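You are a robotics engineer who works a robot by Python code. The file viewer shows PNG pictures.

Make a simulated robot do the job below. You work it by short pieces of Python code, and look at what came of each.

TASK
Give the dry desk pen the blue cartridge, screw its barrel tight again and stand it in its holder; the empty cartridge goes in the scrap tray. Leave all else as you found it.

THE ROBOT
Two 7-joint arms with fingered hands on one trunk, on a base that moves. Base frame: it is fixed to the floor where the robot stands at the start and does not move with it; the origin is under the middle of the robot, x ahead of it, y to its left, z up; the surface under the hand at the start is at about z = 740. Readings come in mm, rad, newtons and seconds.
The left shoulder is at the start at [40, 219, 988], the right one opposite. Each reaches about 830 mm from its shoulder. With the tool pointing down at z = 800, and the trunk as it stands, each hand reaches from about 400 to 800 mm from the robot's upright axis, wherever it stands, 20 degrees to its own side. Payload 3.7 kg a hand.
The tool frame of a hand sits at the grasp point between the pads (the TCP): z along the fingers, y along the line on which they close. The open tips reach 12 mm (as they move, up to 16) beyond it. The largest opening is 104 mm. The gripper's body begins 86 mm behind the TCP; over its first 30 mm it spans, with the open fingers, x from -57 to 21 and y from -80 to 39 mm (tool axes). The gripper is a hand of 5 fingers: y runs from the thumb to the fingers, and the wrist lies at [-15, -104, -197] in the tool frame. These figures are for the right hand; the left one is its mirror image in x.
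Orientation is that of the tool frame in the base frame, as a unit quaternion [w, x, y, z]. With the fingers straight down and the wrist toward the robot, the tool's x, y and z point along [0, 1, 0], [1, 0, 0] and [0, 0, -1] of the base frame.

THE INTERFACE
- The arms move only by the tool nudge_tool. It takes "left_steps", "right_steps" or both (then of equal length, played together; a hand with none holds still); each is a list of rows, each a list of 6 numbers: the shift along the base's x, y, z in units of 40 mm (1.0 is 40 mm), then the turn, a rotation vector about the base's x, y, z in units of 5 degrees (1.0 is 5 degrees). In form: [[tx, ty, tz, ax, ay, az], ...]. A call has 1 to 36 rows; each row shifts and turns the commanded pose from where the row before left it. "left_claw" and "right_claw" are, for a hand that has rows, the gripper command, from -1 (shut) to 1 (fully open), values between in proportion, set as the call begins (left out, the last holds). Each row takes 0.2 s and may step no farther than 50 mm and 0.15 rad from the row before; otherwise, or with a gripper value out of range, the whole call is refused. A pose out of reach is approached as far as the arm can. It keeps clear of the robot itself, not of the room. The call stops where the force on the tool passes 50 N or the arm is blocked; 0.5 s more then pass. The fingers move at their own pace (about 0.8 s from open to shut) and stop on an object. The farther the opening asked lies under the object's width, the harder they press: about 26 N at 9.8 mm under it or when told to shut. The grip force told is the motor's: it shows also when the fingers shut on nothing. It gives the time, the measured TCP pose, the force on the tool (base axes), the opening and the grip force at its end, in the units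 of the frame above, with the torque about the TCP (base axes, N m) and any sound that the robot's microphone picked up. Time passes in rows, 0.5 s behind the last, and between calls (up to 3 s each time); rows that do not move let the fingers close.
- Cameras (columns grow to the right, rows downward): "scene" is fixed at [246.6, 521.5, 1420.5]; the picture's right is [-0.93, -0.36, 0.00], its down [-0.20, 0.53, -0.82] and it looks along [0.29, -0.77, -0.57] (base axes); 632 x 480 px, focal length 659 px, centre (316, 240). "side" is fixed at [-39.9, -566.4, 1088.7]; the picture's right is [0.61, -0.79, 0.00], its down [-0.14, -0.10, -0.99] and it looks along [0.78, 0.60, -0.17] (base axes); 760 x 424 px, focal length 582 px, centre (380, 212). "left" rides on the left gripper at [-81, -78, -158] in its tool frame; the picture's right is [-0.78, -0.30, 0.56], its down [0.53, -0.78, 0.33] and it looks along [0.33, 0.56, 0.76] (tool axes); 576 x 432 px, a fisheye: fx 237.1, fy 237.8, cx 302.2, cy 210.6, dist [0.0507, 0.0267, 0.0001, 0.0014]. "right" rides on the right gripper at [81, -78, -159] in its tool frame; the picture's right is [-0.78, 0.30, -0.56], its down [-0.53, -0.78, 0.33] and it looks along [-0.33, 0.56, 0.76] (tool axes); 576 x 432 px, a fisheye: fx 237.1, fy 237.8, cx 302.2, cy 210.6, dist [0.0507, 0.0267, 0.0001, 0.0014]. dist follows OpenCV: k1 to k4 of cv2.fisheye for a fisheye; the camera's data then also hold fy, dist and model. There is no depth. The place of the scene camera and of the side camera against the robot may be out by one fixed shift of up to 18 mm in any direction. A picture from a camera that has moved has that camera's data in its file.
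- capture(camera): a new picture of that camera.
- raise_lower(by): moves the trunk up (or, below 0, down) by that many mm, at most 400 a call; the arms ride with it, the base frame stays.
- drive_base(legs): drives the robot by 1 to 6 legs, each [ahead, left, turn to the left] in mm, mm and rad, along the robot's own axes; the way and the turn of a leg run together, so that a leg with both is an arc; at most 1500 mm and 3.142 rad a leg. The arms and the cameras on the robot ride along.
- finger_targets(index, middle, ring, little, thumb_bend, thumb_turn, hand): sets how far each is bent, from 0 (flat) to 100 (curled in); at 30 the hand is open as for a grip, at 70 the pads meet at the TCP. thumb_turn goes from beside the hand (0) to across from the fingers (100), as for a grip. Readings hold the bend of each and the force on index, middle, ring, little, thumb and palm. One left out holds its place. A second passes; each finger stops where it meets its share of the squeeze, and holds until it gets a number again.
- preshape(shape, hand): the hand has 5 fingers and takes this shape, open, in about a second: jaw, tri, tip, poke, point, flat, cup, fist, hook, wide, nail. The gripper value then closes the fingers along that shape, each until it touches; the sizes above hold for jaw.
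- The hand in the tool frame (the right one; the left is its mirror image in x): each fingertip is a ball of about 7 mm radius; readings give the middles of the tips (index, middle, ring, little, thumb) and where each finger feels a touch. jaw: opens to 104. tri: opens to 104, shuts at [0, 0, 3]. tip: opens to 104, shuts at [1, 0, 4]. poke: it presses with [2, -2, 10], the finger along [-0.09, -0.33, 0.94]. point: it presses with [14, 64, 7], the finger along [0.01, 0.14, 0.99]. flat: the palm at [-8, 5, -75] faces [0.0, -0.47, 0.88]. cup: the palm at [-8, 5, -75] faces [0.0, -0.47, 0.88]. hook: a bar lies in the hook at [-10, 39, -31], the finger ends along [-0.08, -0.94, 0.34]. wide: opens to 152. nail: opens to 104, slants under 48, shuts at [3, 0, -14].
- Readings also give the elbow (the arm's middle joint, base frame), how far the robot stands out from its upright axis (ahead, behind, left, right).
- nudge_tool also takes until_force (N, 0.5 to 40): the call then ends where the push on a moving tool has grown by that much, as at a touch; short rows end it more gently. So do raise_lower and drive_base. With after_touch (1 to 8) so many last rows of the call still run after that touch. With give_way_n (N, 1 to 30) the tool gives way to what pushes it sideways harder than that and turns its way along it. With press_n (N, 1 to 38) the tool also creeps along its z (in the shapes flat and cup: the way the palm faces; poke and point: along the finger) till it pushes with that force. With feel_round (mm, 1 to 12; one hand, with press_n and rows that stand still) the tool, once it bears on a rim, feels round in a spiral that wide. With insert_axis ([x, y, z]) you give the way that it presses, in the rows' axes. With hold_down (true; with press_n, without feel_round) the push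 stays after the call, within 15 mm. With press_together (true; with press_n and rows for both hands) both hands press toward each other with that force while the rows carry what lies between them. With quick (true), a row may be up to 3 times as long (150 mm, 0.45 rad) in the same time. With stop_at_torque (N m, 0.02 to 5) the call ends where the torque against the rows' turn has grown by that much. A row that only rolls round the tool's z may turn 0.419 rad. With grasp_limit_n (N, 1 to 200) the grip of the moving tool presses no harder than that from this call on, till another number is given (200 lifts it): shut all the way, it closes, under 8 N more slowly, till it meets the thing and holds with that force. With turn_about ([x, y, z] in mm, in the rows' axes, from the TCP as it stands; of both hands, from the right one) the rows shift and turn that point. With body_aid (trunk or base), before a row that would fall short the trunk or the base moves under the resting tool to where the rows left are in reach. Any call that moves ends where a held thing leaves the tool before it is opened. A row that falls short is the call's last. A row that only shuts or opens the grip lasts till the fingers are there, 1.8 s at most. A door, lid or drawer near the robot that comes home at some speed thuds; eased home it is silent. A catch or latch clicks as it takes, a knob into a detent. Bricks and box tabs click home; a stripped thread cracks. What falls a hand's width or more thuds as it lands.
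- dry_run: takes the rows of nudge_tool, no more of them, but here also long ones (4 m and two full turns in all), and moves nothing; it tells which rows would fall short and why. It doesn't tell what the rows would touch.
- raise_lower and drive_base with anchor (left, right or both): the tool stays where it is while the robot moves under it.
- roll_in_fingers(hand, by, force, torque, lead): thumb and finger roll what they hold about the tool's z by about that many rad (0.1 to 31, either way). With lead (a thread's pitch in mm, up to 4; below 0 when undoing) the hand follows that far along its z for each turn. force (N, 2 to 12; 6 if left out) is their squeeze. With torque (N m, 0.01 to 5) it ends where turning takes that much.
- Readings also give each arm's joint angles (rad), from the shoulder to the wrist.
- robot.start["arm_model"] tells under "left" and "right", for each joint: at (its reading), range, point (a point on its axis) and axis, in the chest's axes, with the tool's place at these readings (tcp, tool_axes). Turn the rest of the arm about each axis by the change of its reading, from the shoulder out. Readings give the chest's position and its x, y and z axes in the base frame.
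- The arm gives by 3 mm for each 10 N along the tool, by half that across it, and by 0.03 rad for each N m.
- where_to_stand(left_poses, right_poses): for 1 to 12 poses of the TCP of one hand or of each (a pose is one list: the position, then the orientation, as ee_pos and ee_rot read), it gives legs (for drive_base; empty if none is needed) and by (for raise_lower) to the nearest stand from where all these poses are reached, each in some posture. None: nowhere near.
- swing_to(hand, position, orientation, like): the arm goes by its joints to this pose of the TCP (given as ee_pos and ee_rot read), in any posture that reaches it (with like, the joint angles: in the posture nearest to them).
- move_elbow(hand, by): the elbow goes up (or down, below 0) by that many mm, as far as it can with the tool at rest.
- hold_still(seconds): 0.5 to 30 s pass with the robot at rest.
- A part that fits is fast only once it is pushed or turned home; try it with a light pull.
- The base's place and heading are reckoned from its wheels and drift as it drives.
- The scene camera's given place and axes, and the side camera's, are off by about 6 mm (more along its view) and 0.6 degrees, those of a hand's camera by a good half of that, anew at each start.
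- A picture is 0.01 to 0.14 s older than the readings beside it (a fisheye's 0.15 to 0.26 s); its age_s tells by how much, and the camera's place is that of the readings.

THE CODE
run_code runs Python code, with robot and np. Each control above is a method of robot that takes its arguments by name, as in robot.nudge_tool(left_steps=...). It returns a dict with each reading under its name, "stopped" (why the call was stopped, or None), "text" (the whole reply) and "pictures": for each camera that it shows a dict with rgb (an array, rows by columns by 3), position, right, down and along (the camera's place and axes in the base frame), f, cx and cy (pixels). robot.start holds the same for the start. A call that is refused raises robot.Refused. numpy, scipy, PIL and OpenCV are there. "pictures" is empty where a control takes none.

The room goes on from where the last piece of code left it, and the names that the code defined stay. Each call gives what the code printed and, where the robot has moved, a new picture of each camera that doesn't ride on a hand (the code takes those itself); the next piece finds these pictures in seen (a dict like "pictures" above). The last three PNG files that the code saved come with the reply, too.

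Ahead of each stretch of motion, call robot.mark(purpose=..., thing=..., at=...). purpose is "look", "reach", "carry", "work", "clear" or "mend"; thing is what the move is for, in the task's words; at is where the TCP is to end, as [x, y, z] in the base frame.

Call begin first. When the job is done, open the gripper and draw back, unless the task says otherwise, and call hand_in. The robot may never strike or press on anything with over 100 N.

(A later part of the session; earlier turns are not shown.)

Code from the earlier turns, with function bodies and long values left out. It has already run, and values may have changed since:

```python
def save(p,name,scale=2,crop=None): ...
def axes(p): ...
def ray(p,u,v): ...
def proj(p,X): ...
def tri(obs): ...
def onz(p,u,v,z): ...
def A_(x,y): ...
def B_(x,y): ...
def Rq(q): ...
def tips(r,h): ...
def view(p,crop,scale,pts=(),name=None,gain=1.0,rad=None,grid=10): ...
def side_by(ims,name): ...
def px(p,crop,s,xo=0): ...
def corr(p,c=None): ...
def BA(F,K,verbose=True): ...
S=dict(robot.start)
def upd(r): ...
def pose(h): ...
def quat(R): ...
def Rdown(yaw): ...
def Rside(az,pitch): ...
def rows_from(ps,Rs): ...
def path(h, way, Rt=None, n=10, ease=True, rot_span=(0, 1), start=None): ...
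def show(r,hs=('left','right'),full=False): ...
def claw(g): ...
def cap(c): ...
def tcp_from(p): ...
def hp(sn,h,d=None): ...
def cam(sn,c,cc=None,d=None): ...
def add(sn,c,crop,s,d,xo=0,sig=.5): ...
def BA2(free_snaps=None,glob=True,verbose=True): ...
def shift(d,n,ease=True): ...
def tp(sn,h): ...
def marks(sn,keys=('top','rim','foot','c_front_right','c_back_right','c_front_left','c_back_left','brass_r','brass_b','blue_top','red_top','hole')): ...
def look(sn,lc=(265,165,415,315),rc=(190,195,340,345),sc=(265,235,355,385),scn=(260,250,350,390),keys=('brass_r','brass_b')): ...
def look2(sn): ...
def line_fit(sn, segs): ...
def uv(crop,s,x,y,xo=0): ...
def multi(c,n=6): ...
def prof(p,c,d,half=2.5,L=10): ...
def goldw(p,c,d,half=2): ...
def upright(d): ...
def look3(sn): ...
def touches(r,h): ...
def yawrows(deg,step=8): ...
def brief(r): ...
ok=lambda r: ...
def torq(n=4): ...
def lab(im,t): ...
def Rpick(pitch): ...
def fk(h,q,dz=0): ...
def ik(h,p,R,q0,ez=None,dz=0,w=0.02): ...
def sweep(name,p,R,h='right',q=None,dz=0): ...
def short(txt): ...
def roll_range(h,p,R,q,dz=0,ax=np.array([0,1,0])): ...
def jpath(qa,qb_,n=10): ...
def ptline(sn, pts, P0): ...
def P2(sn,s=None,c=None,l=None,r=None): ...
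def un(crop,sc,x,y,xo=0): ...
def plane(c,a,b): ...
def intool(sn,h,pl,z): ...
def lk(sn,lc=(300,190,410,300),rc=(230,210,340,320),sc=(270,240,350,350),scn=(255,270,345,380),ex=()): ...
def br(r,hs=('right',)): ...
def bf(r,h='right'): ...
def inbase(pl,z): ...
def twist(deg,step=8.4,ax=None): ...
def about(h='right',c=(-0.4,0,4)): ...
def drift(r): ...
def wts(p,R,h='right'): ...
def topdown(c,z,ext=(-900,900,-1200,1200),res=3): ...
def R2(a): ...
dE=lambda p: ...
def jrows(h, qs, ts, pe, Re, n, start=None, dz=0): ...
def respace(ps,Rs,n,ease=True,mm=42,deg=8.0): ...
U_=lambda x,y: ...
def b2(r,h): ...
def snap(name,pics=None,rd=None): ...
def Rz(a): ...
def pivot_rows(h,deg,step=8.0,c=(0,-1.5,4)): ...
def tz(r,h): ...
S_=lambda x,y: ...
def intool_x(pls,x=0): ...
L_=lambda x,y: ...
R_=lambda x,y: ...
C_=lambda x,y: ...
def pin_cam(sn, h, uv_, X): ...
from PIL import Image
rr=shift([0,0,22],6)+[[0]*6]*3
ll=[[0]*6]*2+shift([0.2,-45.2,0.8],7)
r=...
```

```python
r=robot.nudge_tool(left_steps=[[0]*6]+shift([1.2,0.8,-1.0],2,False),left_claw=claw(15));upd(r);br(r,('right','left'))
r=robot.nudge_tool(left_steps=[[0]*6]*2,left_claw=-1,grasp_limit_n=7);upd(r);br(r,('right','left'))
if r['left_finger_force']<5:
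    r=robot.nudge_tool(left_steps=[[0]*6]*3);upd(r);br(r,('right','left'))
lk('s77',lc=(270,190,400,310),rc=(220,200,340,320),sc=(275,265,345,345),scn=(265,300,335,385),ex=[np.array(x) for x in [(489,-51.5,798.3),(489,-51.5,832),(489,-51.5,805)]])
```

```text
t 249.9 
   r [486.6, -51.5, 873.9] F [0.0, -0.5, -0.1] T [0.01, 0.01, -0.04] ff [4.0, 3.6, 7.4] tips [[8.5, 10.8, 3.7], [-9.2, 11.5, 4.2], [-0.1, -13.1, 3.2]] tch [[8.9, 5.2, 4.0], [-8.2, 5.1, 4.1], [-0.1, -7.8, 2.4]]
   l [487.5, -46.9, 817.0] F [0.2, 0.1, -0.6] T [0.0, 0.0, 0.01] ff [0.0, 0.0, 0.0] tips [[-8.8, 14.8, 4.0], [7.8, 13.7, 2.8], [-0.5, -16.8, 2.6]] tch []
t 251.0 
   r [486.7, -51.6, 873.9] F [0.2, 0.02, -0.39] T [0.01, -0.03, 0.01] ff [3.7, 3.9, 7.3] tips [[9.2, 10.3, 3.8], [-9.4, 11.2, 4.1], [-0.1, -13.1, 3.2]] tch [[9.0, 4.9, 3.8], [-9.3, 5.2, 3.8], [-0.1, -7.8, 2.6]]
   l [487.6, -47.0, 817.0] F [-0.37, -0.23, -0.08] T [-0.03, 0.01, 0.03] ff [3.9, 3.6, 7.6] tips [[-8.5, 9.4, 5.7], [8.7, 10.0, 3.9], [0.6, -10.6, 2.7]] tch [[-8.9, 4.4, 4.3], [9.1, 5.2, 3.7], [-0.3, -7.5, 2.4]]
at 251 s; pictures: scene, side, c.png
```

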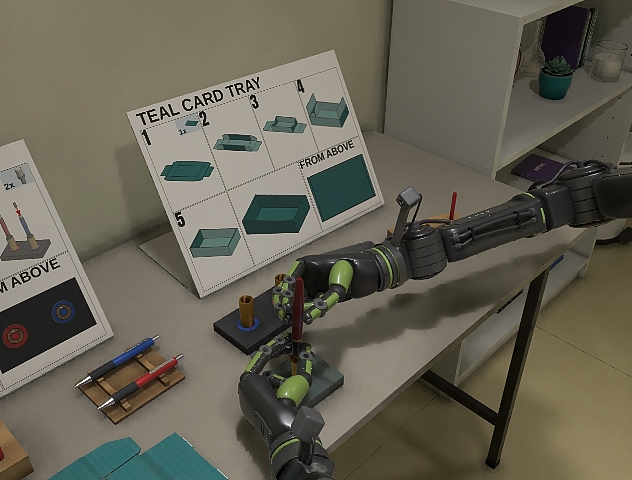

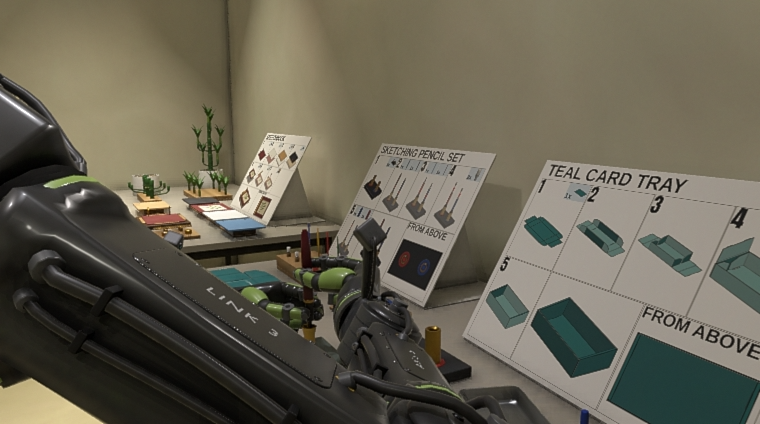

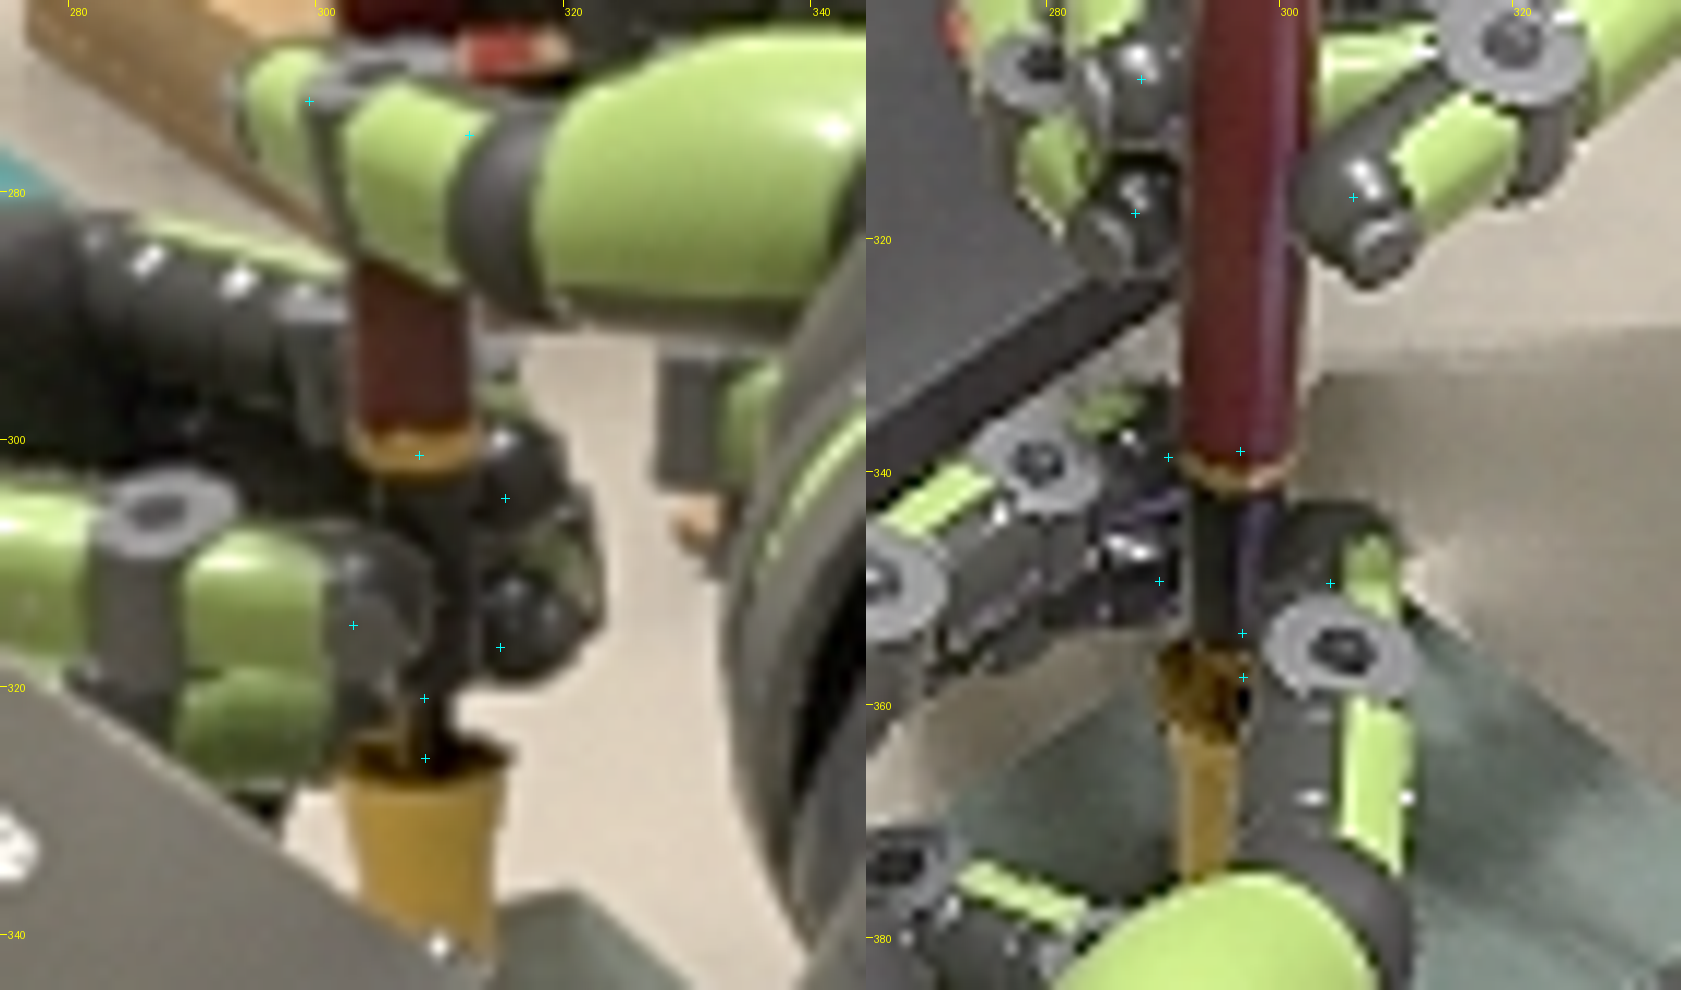

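```python
def mt(r,h):
    t=touches(r,h) or [None]*5
    f=[x[2] for x in t[:2] if x]
    if not f or not t[4]: return 99.
    return (np.mean(f)+t[4][2])/2
def line(r,tag=''):
    s='%s t%.1f'%(tag,r['time_s'])
    for h in('left','right'):
        t=touches(r,h) or [None]*5;T=r[h+'_fingertips']
        s+=' | %s Tz %.2f F %s ff %s m %.1f tz %s tipz %s'%(h[0],r[h+'_torque'][2],np.round(r[h+'_contact_force'],1).tolist(),[r[h+'_finger forces'][i] for i in(0,1,4)],mt(r,h),[t[i][2] if t[i] else None for i in(0,1,4)],[T[i][2] for i in(0,1,4)])
    for l in r['text'].split('\n'):
        if 'heard' in l: s+=' '+l
    print(s,r.get('stopped') or '')
def both(deg_r,deg_l,n=1,**k):
    a=pivot_rows('right',deg_r,abs(deg_r)/n+1e-6,(0,-1.3,3.2)) if deg_r else [[0]*6]*n
    b=pivot_rows('left',deg_l,abs(deg_l)/n+1e-6,(0,-1.3,3.2)) if deg_l else [[0]*6]*n
    r=robot.nudge_tool(right_steps=a,left_steps=b,**k);upd(r);return r
robot.mark(purpose='work',thing='desk pen barrel (break the thread loose)',at=[486.7,-51.6,874])
r=both(0,0,2,grasp_limit_n=16,left_claw=-1,right_claw=-1);line(r,'16N')
ok=all(abs(mt(r,h)-3.4)<1.0 for h in('left','right'))
if ok:
    r=both(0,0,2,grasp_limit_n=26);line(r,'26N');br(r,('left','right'))
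    if min(r['left_finger_force'],r['right_finger_force'])<21:
        r=both(0,0,2);line(r,'26N')
    ok=all(abs(mt(r,h)-3.4)<1.0 for h in('left','right')) and min(r['left_finger_force'],r['right_finger_force'])>20
TW=0;Ts=[];res='not tried';M=[]
if ok:
    res='end'
    for k in range(12):
        r=both(1.5,-1.5);TW+=3;line(r,'%d'%TW)
        Ts.append((r['left_torque'][2]-r['right_torque'][2])/2);M.append([mt(r,'left')-3.4,mt(r,'right')-3.4])
        if np.abs(M[-1]).max()>1.4 or (k>0 and np.abs(np.mean(M[-2:],0)).max()>1.05): res='drift';break
        sm=np.convolve(Ts,[.5,.5],'valid') if k>0 else [0]
        if k>=4 and max(sm)>0.06 and sm[-1]<0.025: res='loose';break
    if res=='drift' or np.mean(Ts[-3:])>0.045:
        b=min(TW,12);r=both(-b/2,b/2,3);TW-=b;line(r,'back')
r=both(0,0,2,grasp_limit_n=9);line(r,'9N')
print(res,TW,np.round(Ts,3))
lk('s78',lc=(270,190,400,310),rc=(220,200,340,320),sc=(275,245,345,345),scn=(265,270,335,385),ex=[np.array(x) for x in [(489,-51.5,798.3),(489,-51.5,832),(489,-51.5,805)]])
```

```text
16N t251.8 | l Tz 0.03 F [0.0, -0.4, 0.1] ff [8.8, 7.5, 16.0] m 3.5 tz [4.5, 3.7, 3.0] tipz [5.2, 4.2, 2.7] | r Tz 0.03 F [-0.2, 0.9, -0.9] ff [8.2, 7.4, 15.8] m 3.1 tz [2.8, 3.2, 3.2] tipz [4.1, 4.6, 3.2] 
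26N t252.6 | l Tz -0.04 F [0.6, -0.8, 1.4] ff [13.3, 14.4, 26.8] m 3.5 tz [3.9, 4.1, 3.1] tipz [4.6, 3.6, 2.5] | r Tz 0.05 F [-0.6, 0.5, -1.8] ff [13.5, 12.0, 26.4] m 2.7 tz [1.8, 2.9, 3.1] tipz [2.7, 3.9, 3.2] 
t 252.6 
   l [487.9, -46.9, 817.5] F [0.03, -0.29, 1.41] T [0.04, -0.01, -0.04] ff [13.3, 14.4, 26.8] tips [[-7.6, 8.9, 4.6], [6.7, 9.3, 3.6], [-0.6, -9.9, 2.5]] tch [[-8.2, 5.2, 3.9], [7.0, 4.5, 4.1], [-0.3, -5.5, 3.1]]
   r [486.3, -51.4, 873.4] F [-0.76, -0.03, -0.87] T [-0.04, 0.1, 0.05] ff [13.5, 12.0, 26.4] tips [[10.2, 7.6, 2.7], [-5.0, 10.3, 3.9], [1.6, -12.8, 3.2]] tch [[10.6, 5.2, 1.8], [-4.8, 6.5, 2.9], [0.9, -7.6, 3.1]]
3 t253.3 | l Tz 0.01 F [-0.4, -0.9, 3.0] ff [13.5, 13.5, 26.7] m 3.5 tz [4.4, 3.7, 3.0] tipz [4.6, 4.3, 2.5] | r Tz -0.05 F [0.3, 0.5, -2.9] ff [13.7, 11.9, 26.2] m 2.8 tz [3.8, 2.1, 2.7] tipz [2.7, 3.0, 3.2] 
6 t254.0 | l Tz 0.04 F [-1.5, -0.6, 2.2] ff [13.5, 12.5, 26.8] m 3.3 tz [4.0, 3.5, 2.8] tipz [4.6, 3.8, 2.5] | r Tz -0.01 F [1.7, 0.9, -2.2] ff [13.7, 12.4, 26.1] m 2.1 tz [2.8, 2.7, 1.5] tipz [4.4, 3.0, 2.8] 
9 t254.7 | l Tz 0.02 F [-1.7, -0.4, 3.2] ff [12.9, 12.5, 26.9] m 3.4 tz [4.4, 3.4, 2.9] tipz [4.4, 3.8, 2.5] | r Tz -0.04 F [1.0, 0.8, -4.1] ff [13.5, 12.7, 26.0] m 2.5 tz [2.3, 3.1, 2.4] tipz [4.4, 3.0, 2.8] 
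back t255.7 | l Tz -0.05 F [-1.4, -0.4, 3.5] ff [13.0, 12.7, 27.1] m 3.2 tz [4.0, 3.6, 2.7] tipz [4.4, 3.8, 2.5] | r Tz 0.07 F [2.0, 0.6, -1.8] ff [14.0, 13.3, 25.6] m 3.2 tz [3.9, 2.9, 3.0] tipz [4.4, 4.2, 2.8] 
9N t256.6 | l Tz -0.02 F [-1.6, -0.5, 0.8] ff [6.4, 4.9, 12.5] m 4.1 tz [3.8, 3.9, 4.3] tipz [4.2, 3.8, 3.6] | r Tz 0.03 F [0.8, -0.5, -2.2] ff [5.9, 6.8, 11.7] m 2.9 tz [3.0, 2.9, 2.8] tipz [3.6, 4.8, 2.8] 
drift 0 [0.03  0.025 0.03 ]
at 257 s; pictures: scene, side, c.png
```

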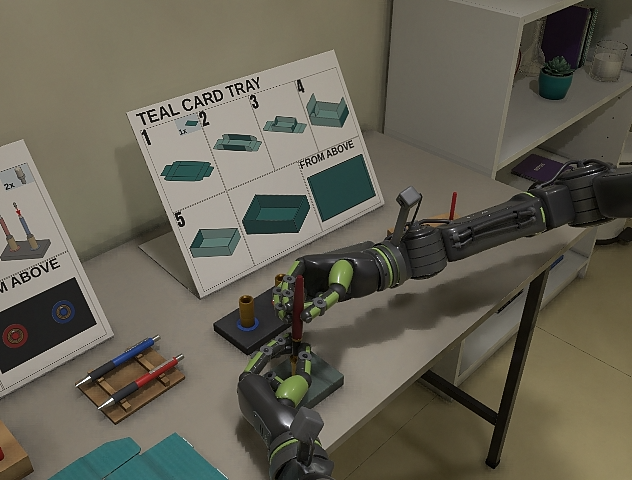

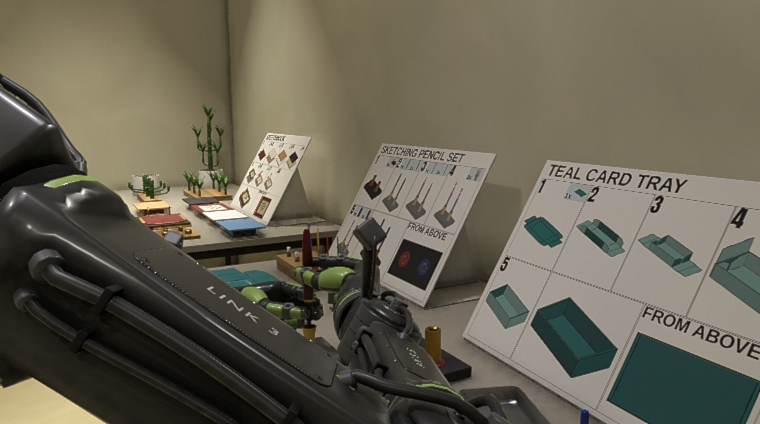

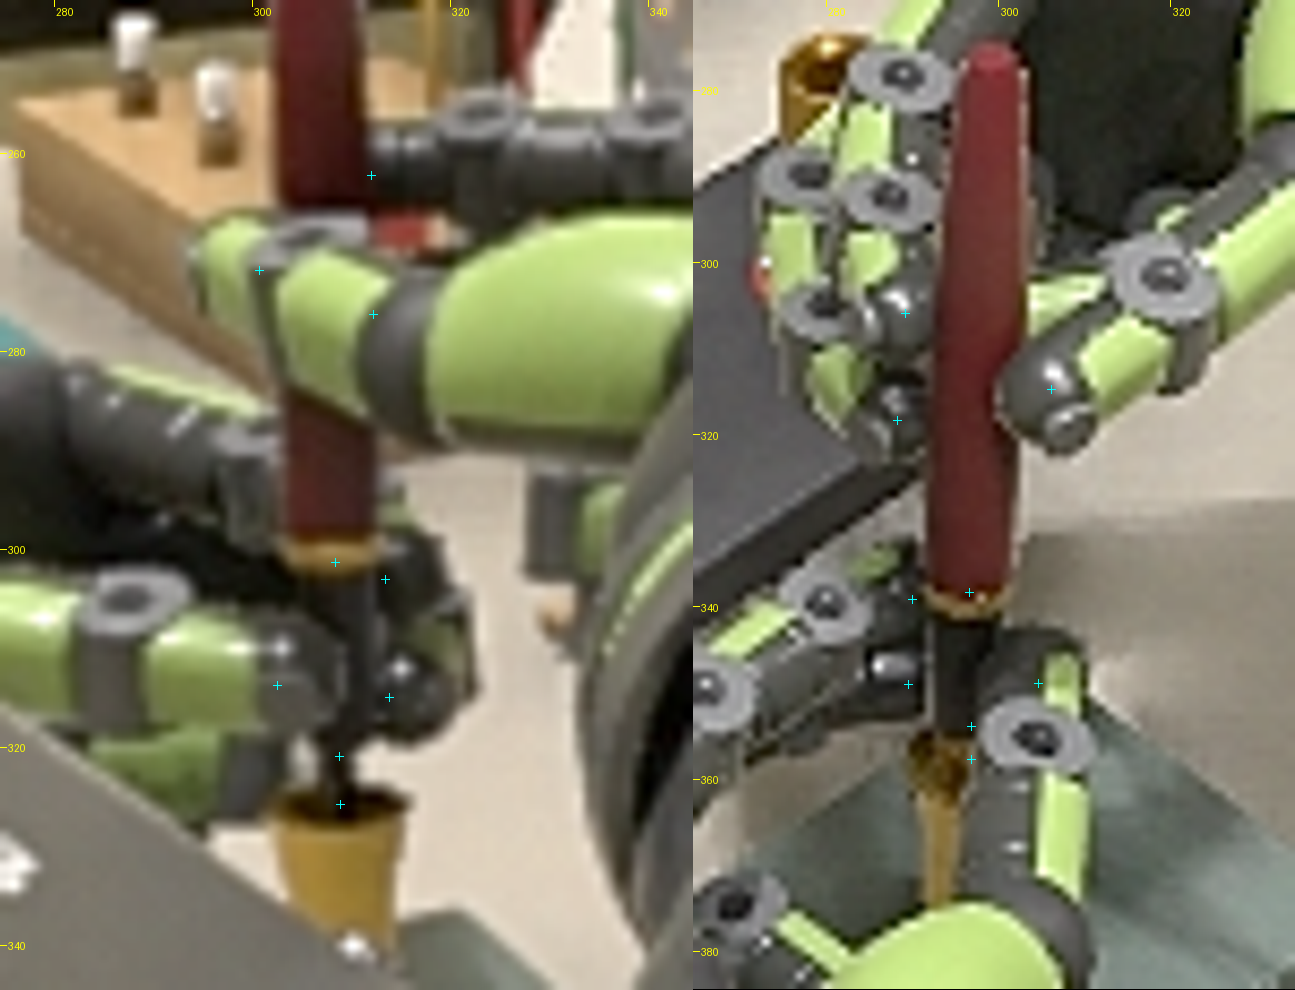

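```python
a=shift([0,0,-0.8],3,False)
r=robot.nudge_tool(right_steps=a,left_steps=[[0]*6]*3,grasp_limit_n=26);upd(r);line(r,'26N')
if min(r['left_finger_force'],r['right_finger_force'])<22:
    r=both(0,0,2);line(r,'26N')
B=np.array([3.45,2.7])
ok=np.abs(np.array([mt(r,'left'),mt(r,'right')])-B).max()<1.0 and min(r['left_finger_force'],r['right_finger_force'])>22
TW=0;Ts=[];res='not tried';M=[]
if ok:
    res='end'
    for k in range(11):
        st=9 if k==0 else 3
        r=both(st/2,-st/2,3 if k==0 else 1);TW+=st;line(r,'%d'%TW)
        Ts.append((r['left_torque'][2]-r['right_torque'][2])/2);M.append(np.array([mt(r,'left'),mt(r,'right')])-B)
        if np.abs(M[-1]).max()>1.5 or (k>0 and np.abs(np.mean(M[-2:],0)).max()>1.1): res='drift';break
        sm=np.convolve(Ts,[.5,.5],'valid') if k>0 else [0]
        if k>=3 and max(sm)>0.06 and sm[-1]<0.025: res='loose';break
    if res=='drift' or np.mean(Ts[-3:])>0.045:
        b=min(TW,10);r=both(-b/2,b/2,3);TW-=b;line(r,'back')
r=both(0,0,2,grasp_limit_n=9);line(r,'9N')
print(res,TW,np.round(Ts,3))
lk('s79',lc=(270,190,400,310),rc=(220,200,340,320),sc=(275,245,345,345),scn=(265,270,335,385),ex=[np.array(x) for x in [(489,-51.5,798.3),(489,-51.5,832),(489,-51.5,805)]])
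```

```text
26N t258.0 | l Tz -0.02 F [-0.9, -0.4, 0.2] ff [14.2, 11.7, 26.6] m 3.6 tz [4.5, 4.7, 2.7] tipz [4.2, 4.5, 2.8] | r Tz 0.00 F [0.8, 0.6, 2.7] ff [13.6, 12.1, 24.3] m 2.9 tz [2.9, 3.5, 2.5] tipz [3.3, 3.5, 3.5] 
9 t259.0 | l Tz -0.05 F [0.3, -0.8, -0.1] ff [14.3, 11.9, 26.4] m 3.1 tz [4.1, 2.7, 2.8] tipz [4.1, 4.3, 2.8] | r Tz -0.05 F [0.0, 1.2, 3.1] ff [15.3, 13.0, 25.2] m 2.0 tz [2.9, 2.3, 1.5] tipz [3.3, 4.2, 2.8] 
12 t259.7 | l Tz 0.03 F [2.0, -0.9, 0.0] ff [21.8, 10.8, 27.1] m 3.0 tz [3.2, 3.3, 2.8] tipz [3.6, 4.3, 3.5] | r Tz -0.02 F [-1.8, 0.1, 4.2] ff [9.8, 13.6, 26.2] m 1.5 tz [1.2, 1.6, 1.6] tipz [4.3, 2.8, 3.7] 
15 t260.5 | l Tz 0.03 F [-0.7, -0.7, -0.1] ff [13.3, 10.3, 24.8] m 2.9 tz [3.0, 2.2, 3.2] tipz [4.5, 4.3, 2.8] | r Tz 0.00 F [0.3, 0.5, 2.3] ff [10.1, 13.8, 25.0] m 2.0 tz [2.4, 2.8, 1.5] tipz [4.3, 2.8, 3.3] 
18 t261.2 | l Tz 0.03 F [0.1, -1.3, 0.4] ff [13.8, 10.2, 24.5] m 2.2 tz [3.7, 2.1, 1.4] tipz [4.5, 2.9, 2.8] | r Tz -0.04 F [0.0, 0.1, 0.7] ff [11.0, 11.5, 23.6] m 1.3 tz [0.7, 1.5, 1.5] tipz [4.4, 3.7, 2.9] 
21 t261.9 | l Tz 0.05 F [1.5, -4.8, 0.1] ff [17.6, 7.9, 23.3] m 2.8 tz [5.8, 0.8, 2.3] tipz [4.6, 2.8, 2.4] | r Tz -0.02 F [-0.9, 2.2, 2.1] ff [0.1, 0.0, 0.0] m 99.0 tz [None, None, None] tipz [3.7, 1.3, 0.7] 
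back t263.0 | l Tz 0.01 F [1.0, -4.2, 0.5] ff [17.3, 8.8, 24.7] m 2.8 tz [4.3, 1.5, 2.7] tipz [4.6, 3.7, 3.3] | r Tz -0.03 F [-2.0, 2.7, 2.5] ff [2.1, 0.0, 0.1] m 99.0 tz [-15.9, None, None] tipz [3.3, 2.4, 0.4] 
9N t263.9 | l Tz 0.05 F [-0.3, -3.2, 0.6] ff [10.7, 2.3, 11.3] m 3.1 tz [4.7, 1.8, 3.0] tipz [4.4, 4.0, 2.4] | r Tz -0.03 F [-2.5, 1.0, 1.1] ff [0.5, 0.0, 0.0] m 99.0 tz [-20.0, None, None] tipz [3.7, 1.9, 0.3] 
drift 11 [0.    0.025 0.015 0.035 0.035]
at 264 s; pictures: scene, side, c.png
```

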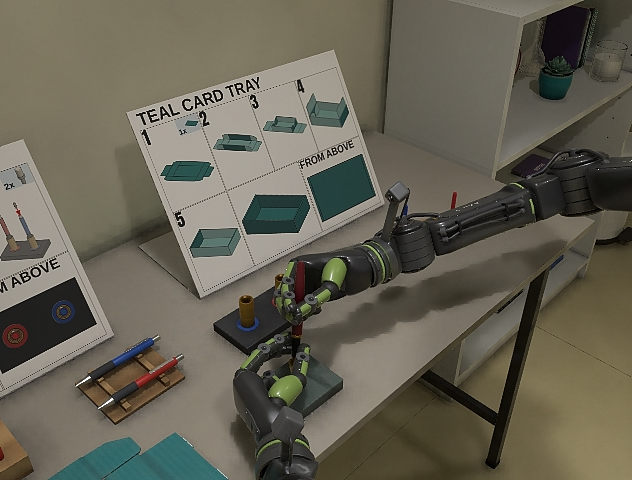

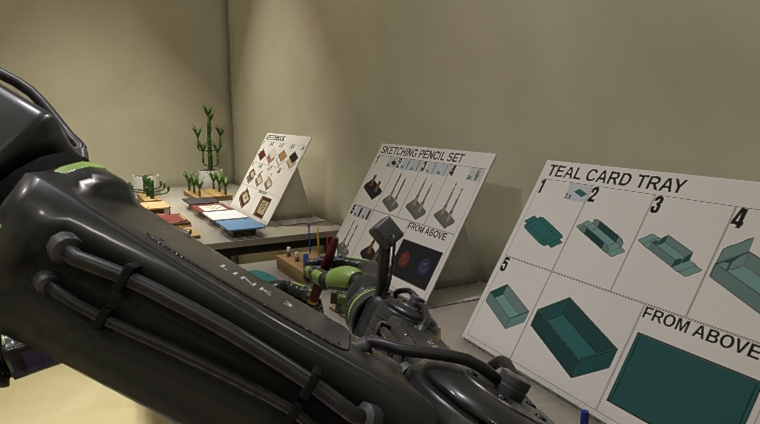

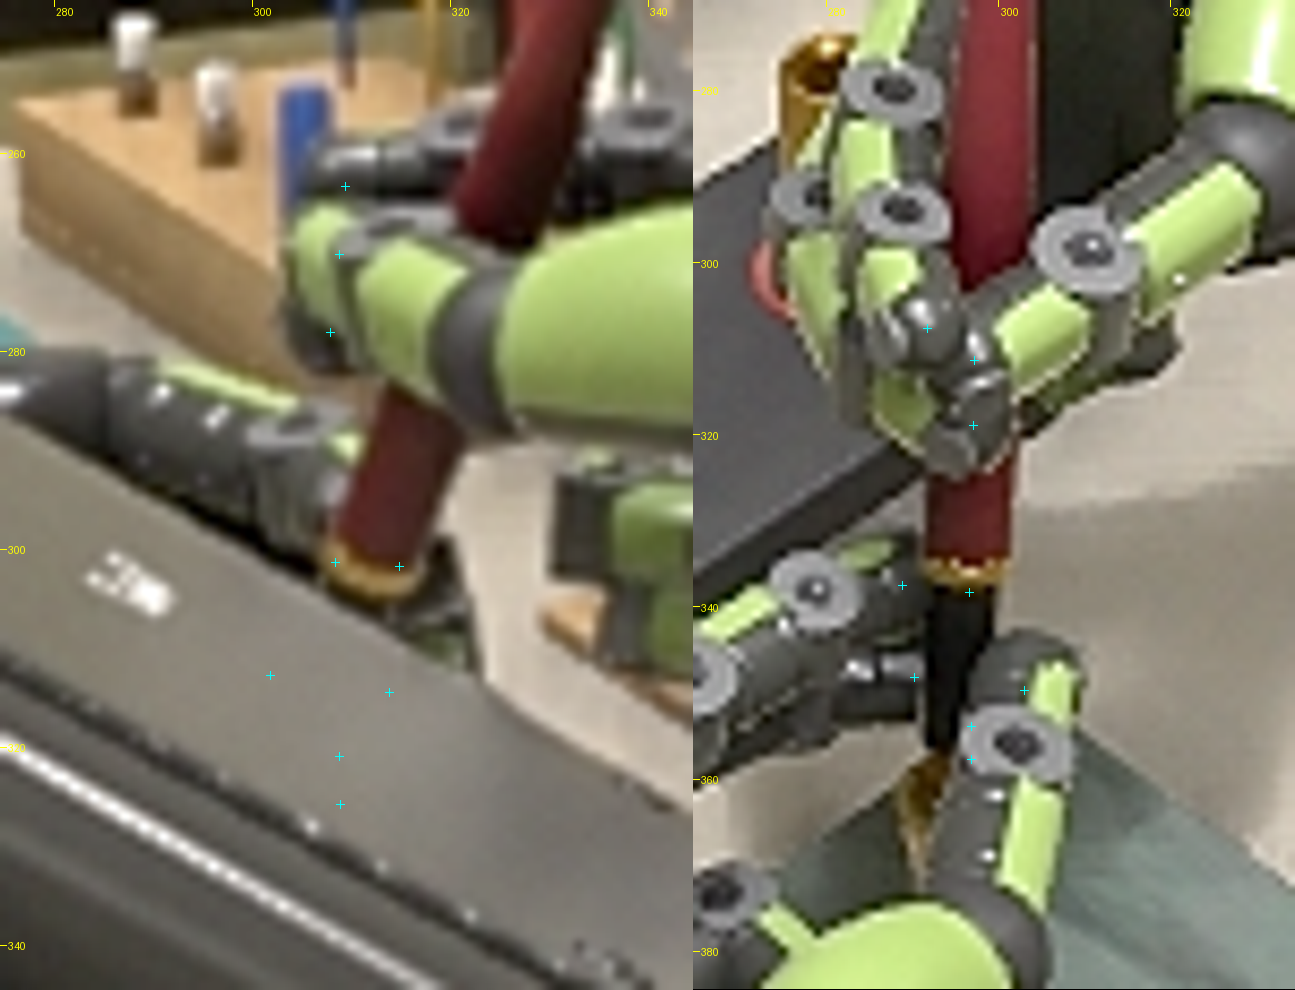

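```python
br(S,('left','right'))
m=list(tp('s79','right')[[0,1,4]])+list(tp('s79','left')[[0,1,4]])+[np.array([489,-51.5,798.3])]
side_by([view(cam('s79','left'),(260,150,460,310),5.5,m,gain=1.8,grid=20),view(cam('s79','right'),(200,170,360,330),5.5,m,gain=1.6,grid=20)],'b.png')
side_by([view(cam('s79','side'),(275,220,365,345),7.5,m,gain=1.6,grid=20),view(cam('s79','scene'),(245,250,355,410),5.9,m,gain=1.6,grid=20)],'c.png')
```

```text
t 263.9 
   l [489.1, -45.4, 819.2] F [1.37, -4.49, 0.17] T [0.07, 0.15, 0.05] ff [10.7, 2.3, 11.3] tips [[-9.8, 9.7, 4.4], [7.5, 7.8, 4.0], [0.5, -11.3, 2.4]] tch [[-10.5, 6.8, 4.7], [6.9, 3.0, 1.8], [-0.1, -5.6, 3.0]]
   r [485.7, -52.3, 873.2] F [-1.63, 2.11, 1.44] T [-0.06, -0.01, -0.03] ff [0.5, 0.0, 0.0] tips [[9.1, 7.0, 3.7], [-9.2, 1.1, 1.9], [1.6, 1.3, 0.3]] tch [[9.8, 11.3, -20.0]]
at 264 s; pictures: b.png, c.png
```

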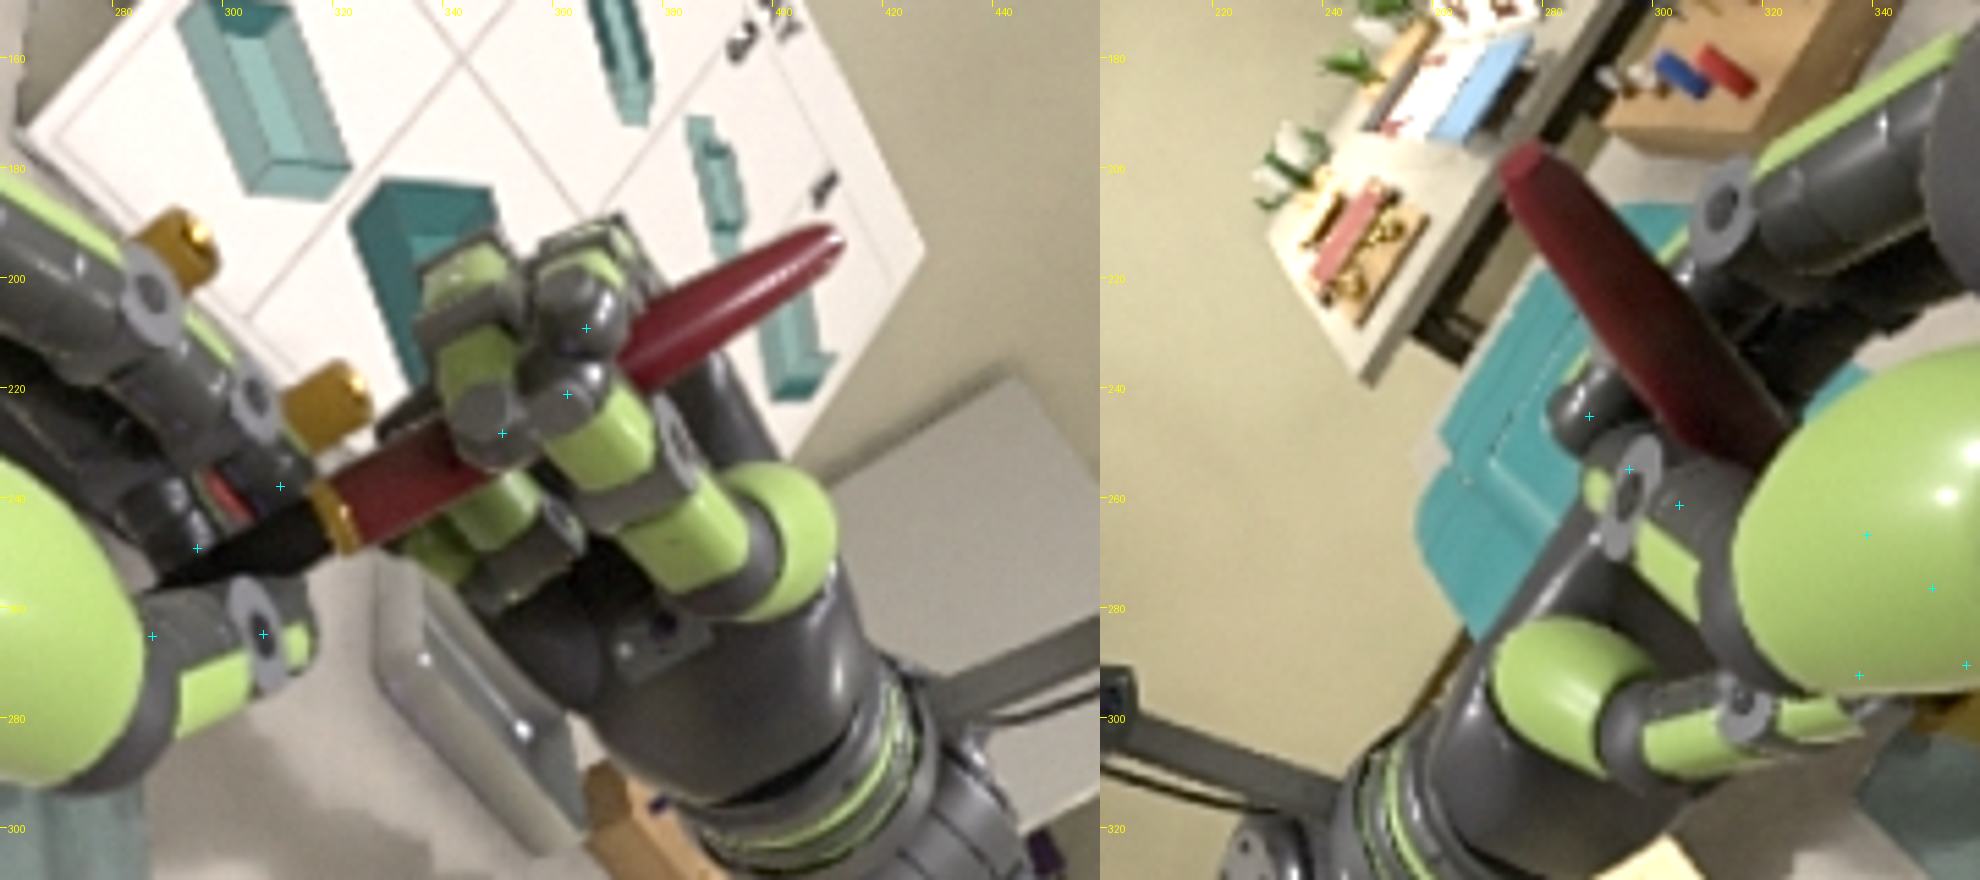

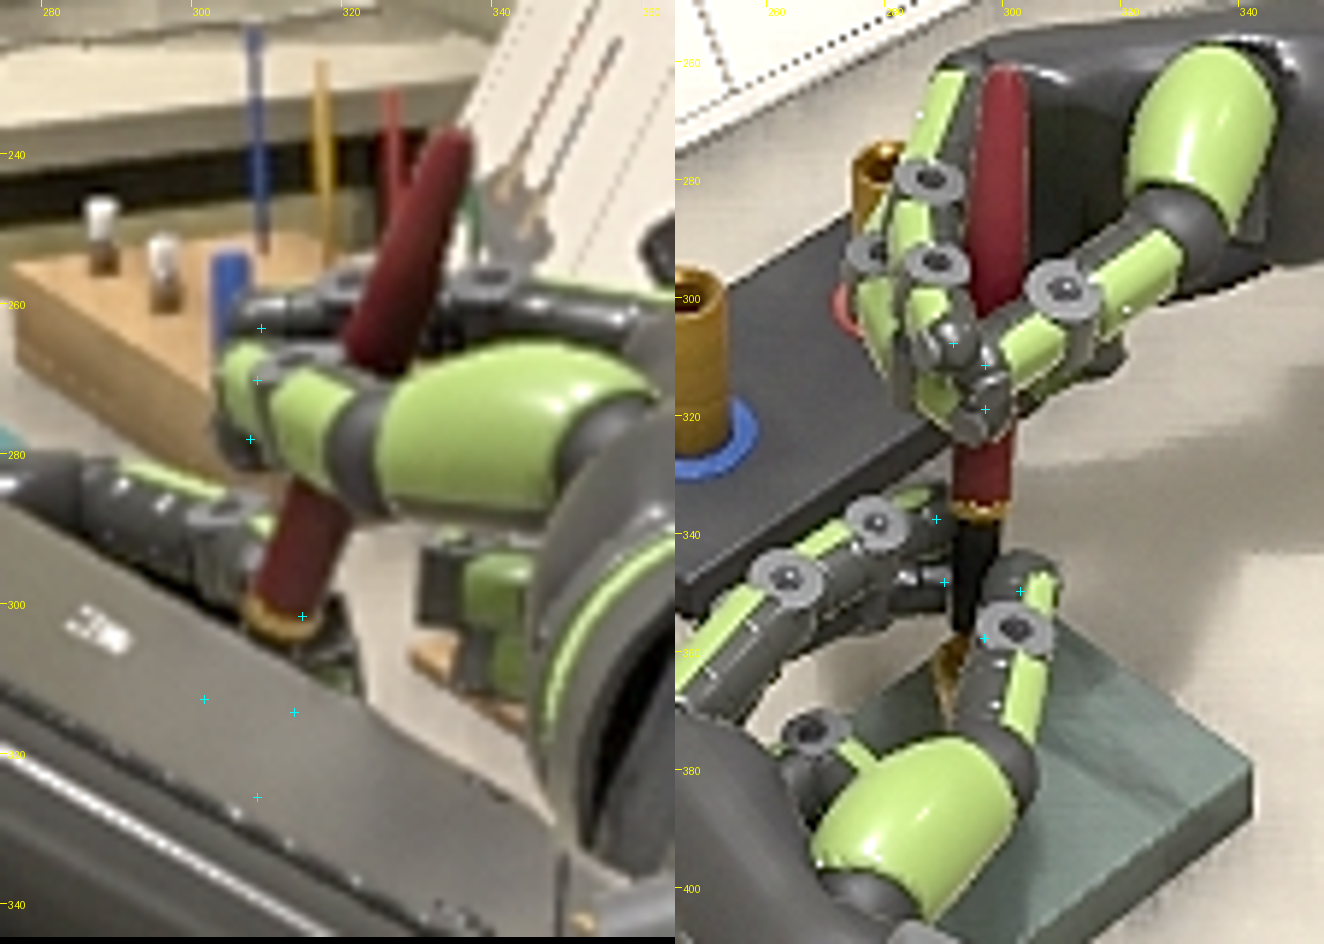

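```python
print(S['right_finger forces'],S['left_finger forces'],S['right_fingertips'],S['right_bend'])
cs=(275,220,365,345);cc=(245,250,355,410);cl=(260,150,460,310);cr=(200,170,360,330)
top=P2('s79',s=un(cs,7.5,453,135),c=un(cc,5.9,1003,72,675),l=un(cl,5.5,835,238),r=un(cr,5.5,1520,162,1100))
ring=P2('s79',s=un(cs,7.5,278,618),c=un(cc,5.9,979,505,675),l=un(cl,5.5,335,516))
print(top,ring)
side_by([view(cam(s,'scene'),(270,335,350,415),9,[],gain=1.6,grid=10) for s in('s75','s79')],'b.png')
```

```text
[0.5, 0.0, 0.0, 0.1, 0.0, 0.0] [10.7, 2.3, 0.0, 0.0, 11.3, 0.0] [[9.1, 7.0, 3.7], [-9.2, 1.1, 1.9], [-25.1, -4.6, -65.4], [-36.9, -5.7, -71.1], [1.6, 1.3, 0.3]] [70.0, 72.0, 100.0, 100.0, 75.0, 100.0]
(array([499.5, -90.9, 920.7]), [0.6, 0.3, 0.5, 1.0]) (array([491.6, -55.7, 832.6]), [1.4, 0.2, 1.3])
at 264 s; pictures: b.png
```

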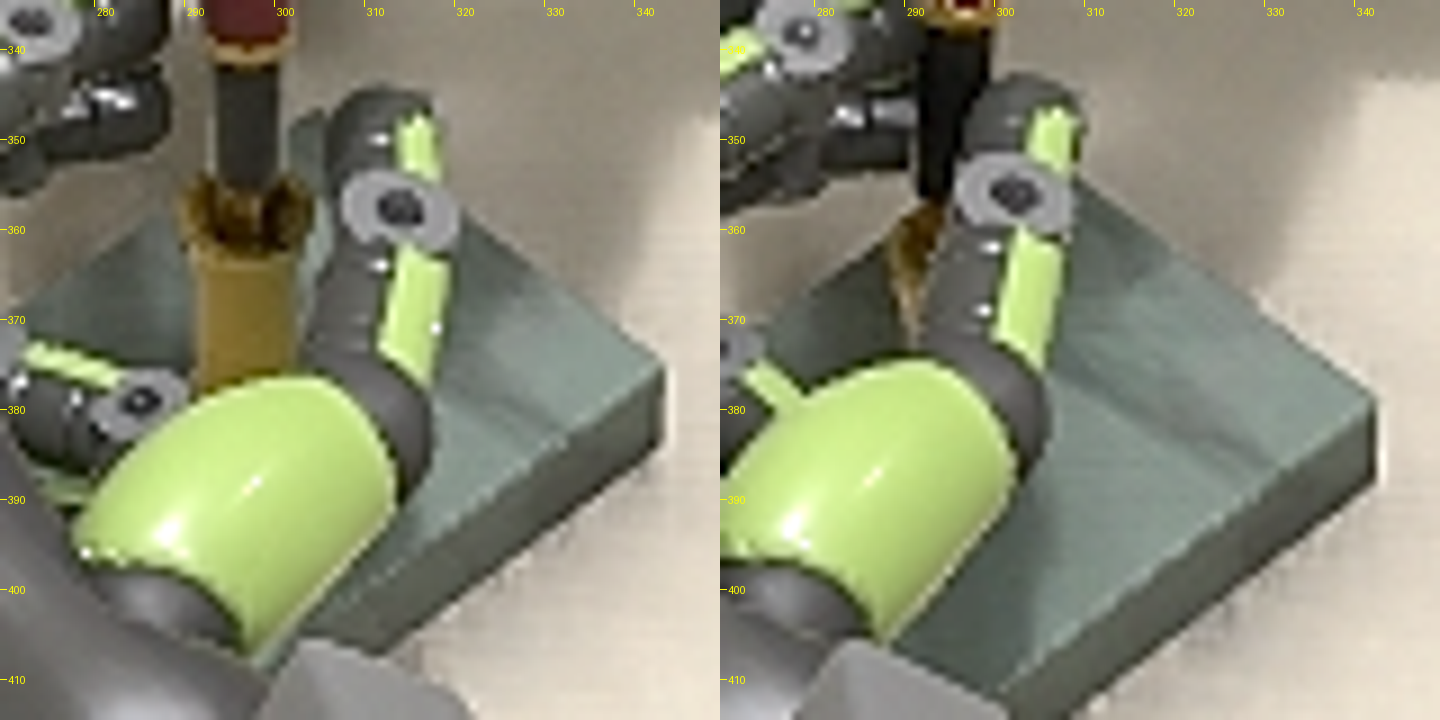

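```python
c0=(270,335,350,415)
a=onz(cam('s75','scene'),*un(c0,9,664,366),759.5);b=onz(cam('s79','scene'),*un(c0,9,1376,399,720),759.5)
print(a,b,b-a)
a2=onz(cam('s75','scene'),*un(c0,9,180,208),798.3);b2_=onz(cam('s79','scene'),*un(c0,9,886,242,720),798.3);print(a2,b2_,b2_-a2)
T_,G_=top[0],ring[0];u=(T_-G_)/np.linalg.norm(T_-G_);print(u,np.degrees(np.arccos(u[2])),np.linalg.norm(T_-G_))
for s in(0,-15,-27,-45):print(s,(G_+u*s).round(1))
t,R=hp('s79','right');print('right',t,R.as_matrix().round(2))
for z in(848,857,864,873,882):
    X=G_+u*(z-G_[2])/u[2];print(z,X.round(1),R.inv().apply(X-t).round(1))
t,R=hp('s79','left');print('left',t,R.as_matrix().round(2))
for z in(811,819,828):
    X=G_+u*(z-G_[2])/u[2];print(z,X.round(1),R.inv().apply(X-t).round(1))
print(tp('s79','left').round(1))
```

```text
[434.7 -79.5 759.5] [433.7 -72.9 759.5] [-1.   6.6  0. ]
[497.9 -48.3 798.3] [497.2 -41.4 798.3] [-0.7  6.9  0. ]
[ 0.0829831  -0.36974749  0.92541915] 22.26835613439126 95.20010504195888
0 [491.6 -55.7 832.6]
-15 [490.4 -50.2 818.7]
-27 [489.4 -45.7 807.6]
-45 [487.9 -39.1 791. ]
right [487.4 -54.2 872.9] [[ 0.    1.   -0.09]
 [ 0.    0.09  1.  ]
 [ 1.   -0.   -0.  ]]
848 [493.  -61.9 848. ] [-24.9   4.9  -8.1]
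857 [493.8 -65.4 857. ] [-15.9   5.4 -11.7]
864 [494.4 -68.2 864. ] [ -8.9   5.7 -14.6]
873 [495.2 -71.8 873. ] [  0.1   6.2 -18.3]
882 [496.  -75.4 882. ] [  9.1   6.6 -22. ]
left [490.8 -47.3 818.9] [[ 0.   1.  -0.1]
 [ 0.  -0.1 -1. ]
 [-1.  -0.  -0. ]]
811 [489.7 -47.1 811. ] [ 7.9 -1.2 -0.1]
819 [490.4 -50.3 819. ] [-0.1 -0.1  3. ]
828 [491.2 -53.9 828. ] [-9.1  1.   6.5]
[[500.  -52.6 828.7]
 [498.2 -52.  811.4]
 [492.9  19.1 793.6]
 [492.8  23.6 781.9]
 [479.3 -48.6 818.4]]
at 264 s; pictures: none, as the robot has not moved
```

```python
MOUTH=np.array([488.1,-44.7,798.5])
robot.mark(purpose='mend',thing='desk pen (set it upright again)',at=[484,-33,873])
r=robot.nudge_tool(right_steps=[[0]*6]+shift([-1.0,15,0],5,False),left_steps=[[0]*6]+shift([-1.2,3,-1.5],5,False),right_claw=claw(36),grasp_limit_n=7);upd(r);br(r,('left','right'));print(r['right_finger forces'],touches(r,'right'))
snap('s80')
cs=(275,220,365,345);cc=(245,250,355,410);cl=(260,150,460,310);cr=(180,170,340,330)
m=list(tp('s80','right')[[0,1,4]])+list(tp('s80','left')[[0,1,4]])+[MOUTH]
side_by([view(cam('s80','left'),cl,5.5,m,gain=1.8,grid=20),view(cam('s80','right'),cr,5.5,m,gain=1.6,grid=20)],'b.png')
side_by([view(cam('s80','side'),cs,7.5,m,gain=1.6,grid=20),view(cam('s80','scene'),cc,5.9,m,gain=1.6,grid=20)],'c.png')
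```

```text
t 266.5 
   l [486.9, -42.2, 817.1] F [-0.8, -2.0, 0.1] T [-0.05, 0.03, -0.04] ff [5.0, 2.0, 7.7] tips [[-9.0, 7.7, 4.1], [9.2, 9.0, 5.0], [1.2, -12.6, 2.3]] tch [[-8.9, 2.8, 3.1], [9.3, 4.1, 2.1], [0.4, -6.8, 3.8]]
   r [485.1, -36.6, 873.6] F [0.2, -0.4, 0.8] T [-0.03, 0.0, -0.01] ff [0.0, 0.1, 0.0] tips [[8.4, 25.2, 4.4], [-9.6, 25.2, 3.9], [0.3, -26.1, 2.7]] tch []
[0.0, 0.1, 0.0, 0.1, 0.0, 0.0] None
at 267 s; pictures: scene, side, b.png, c.png
```

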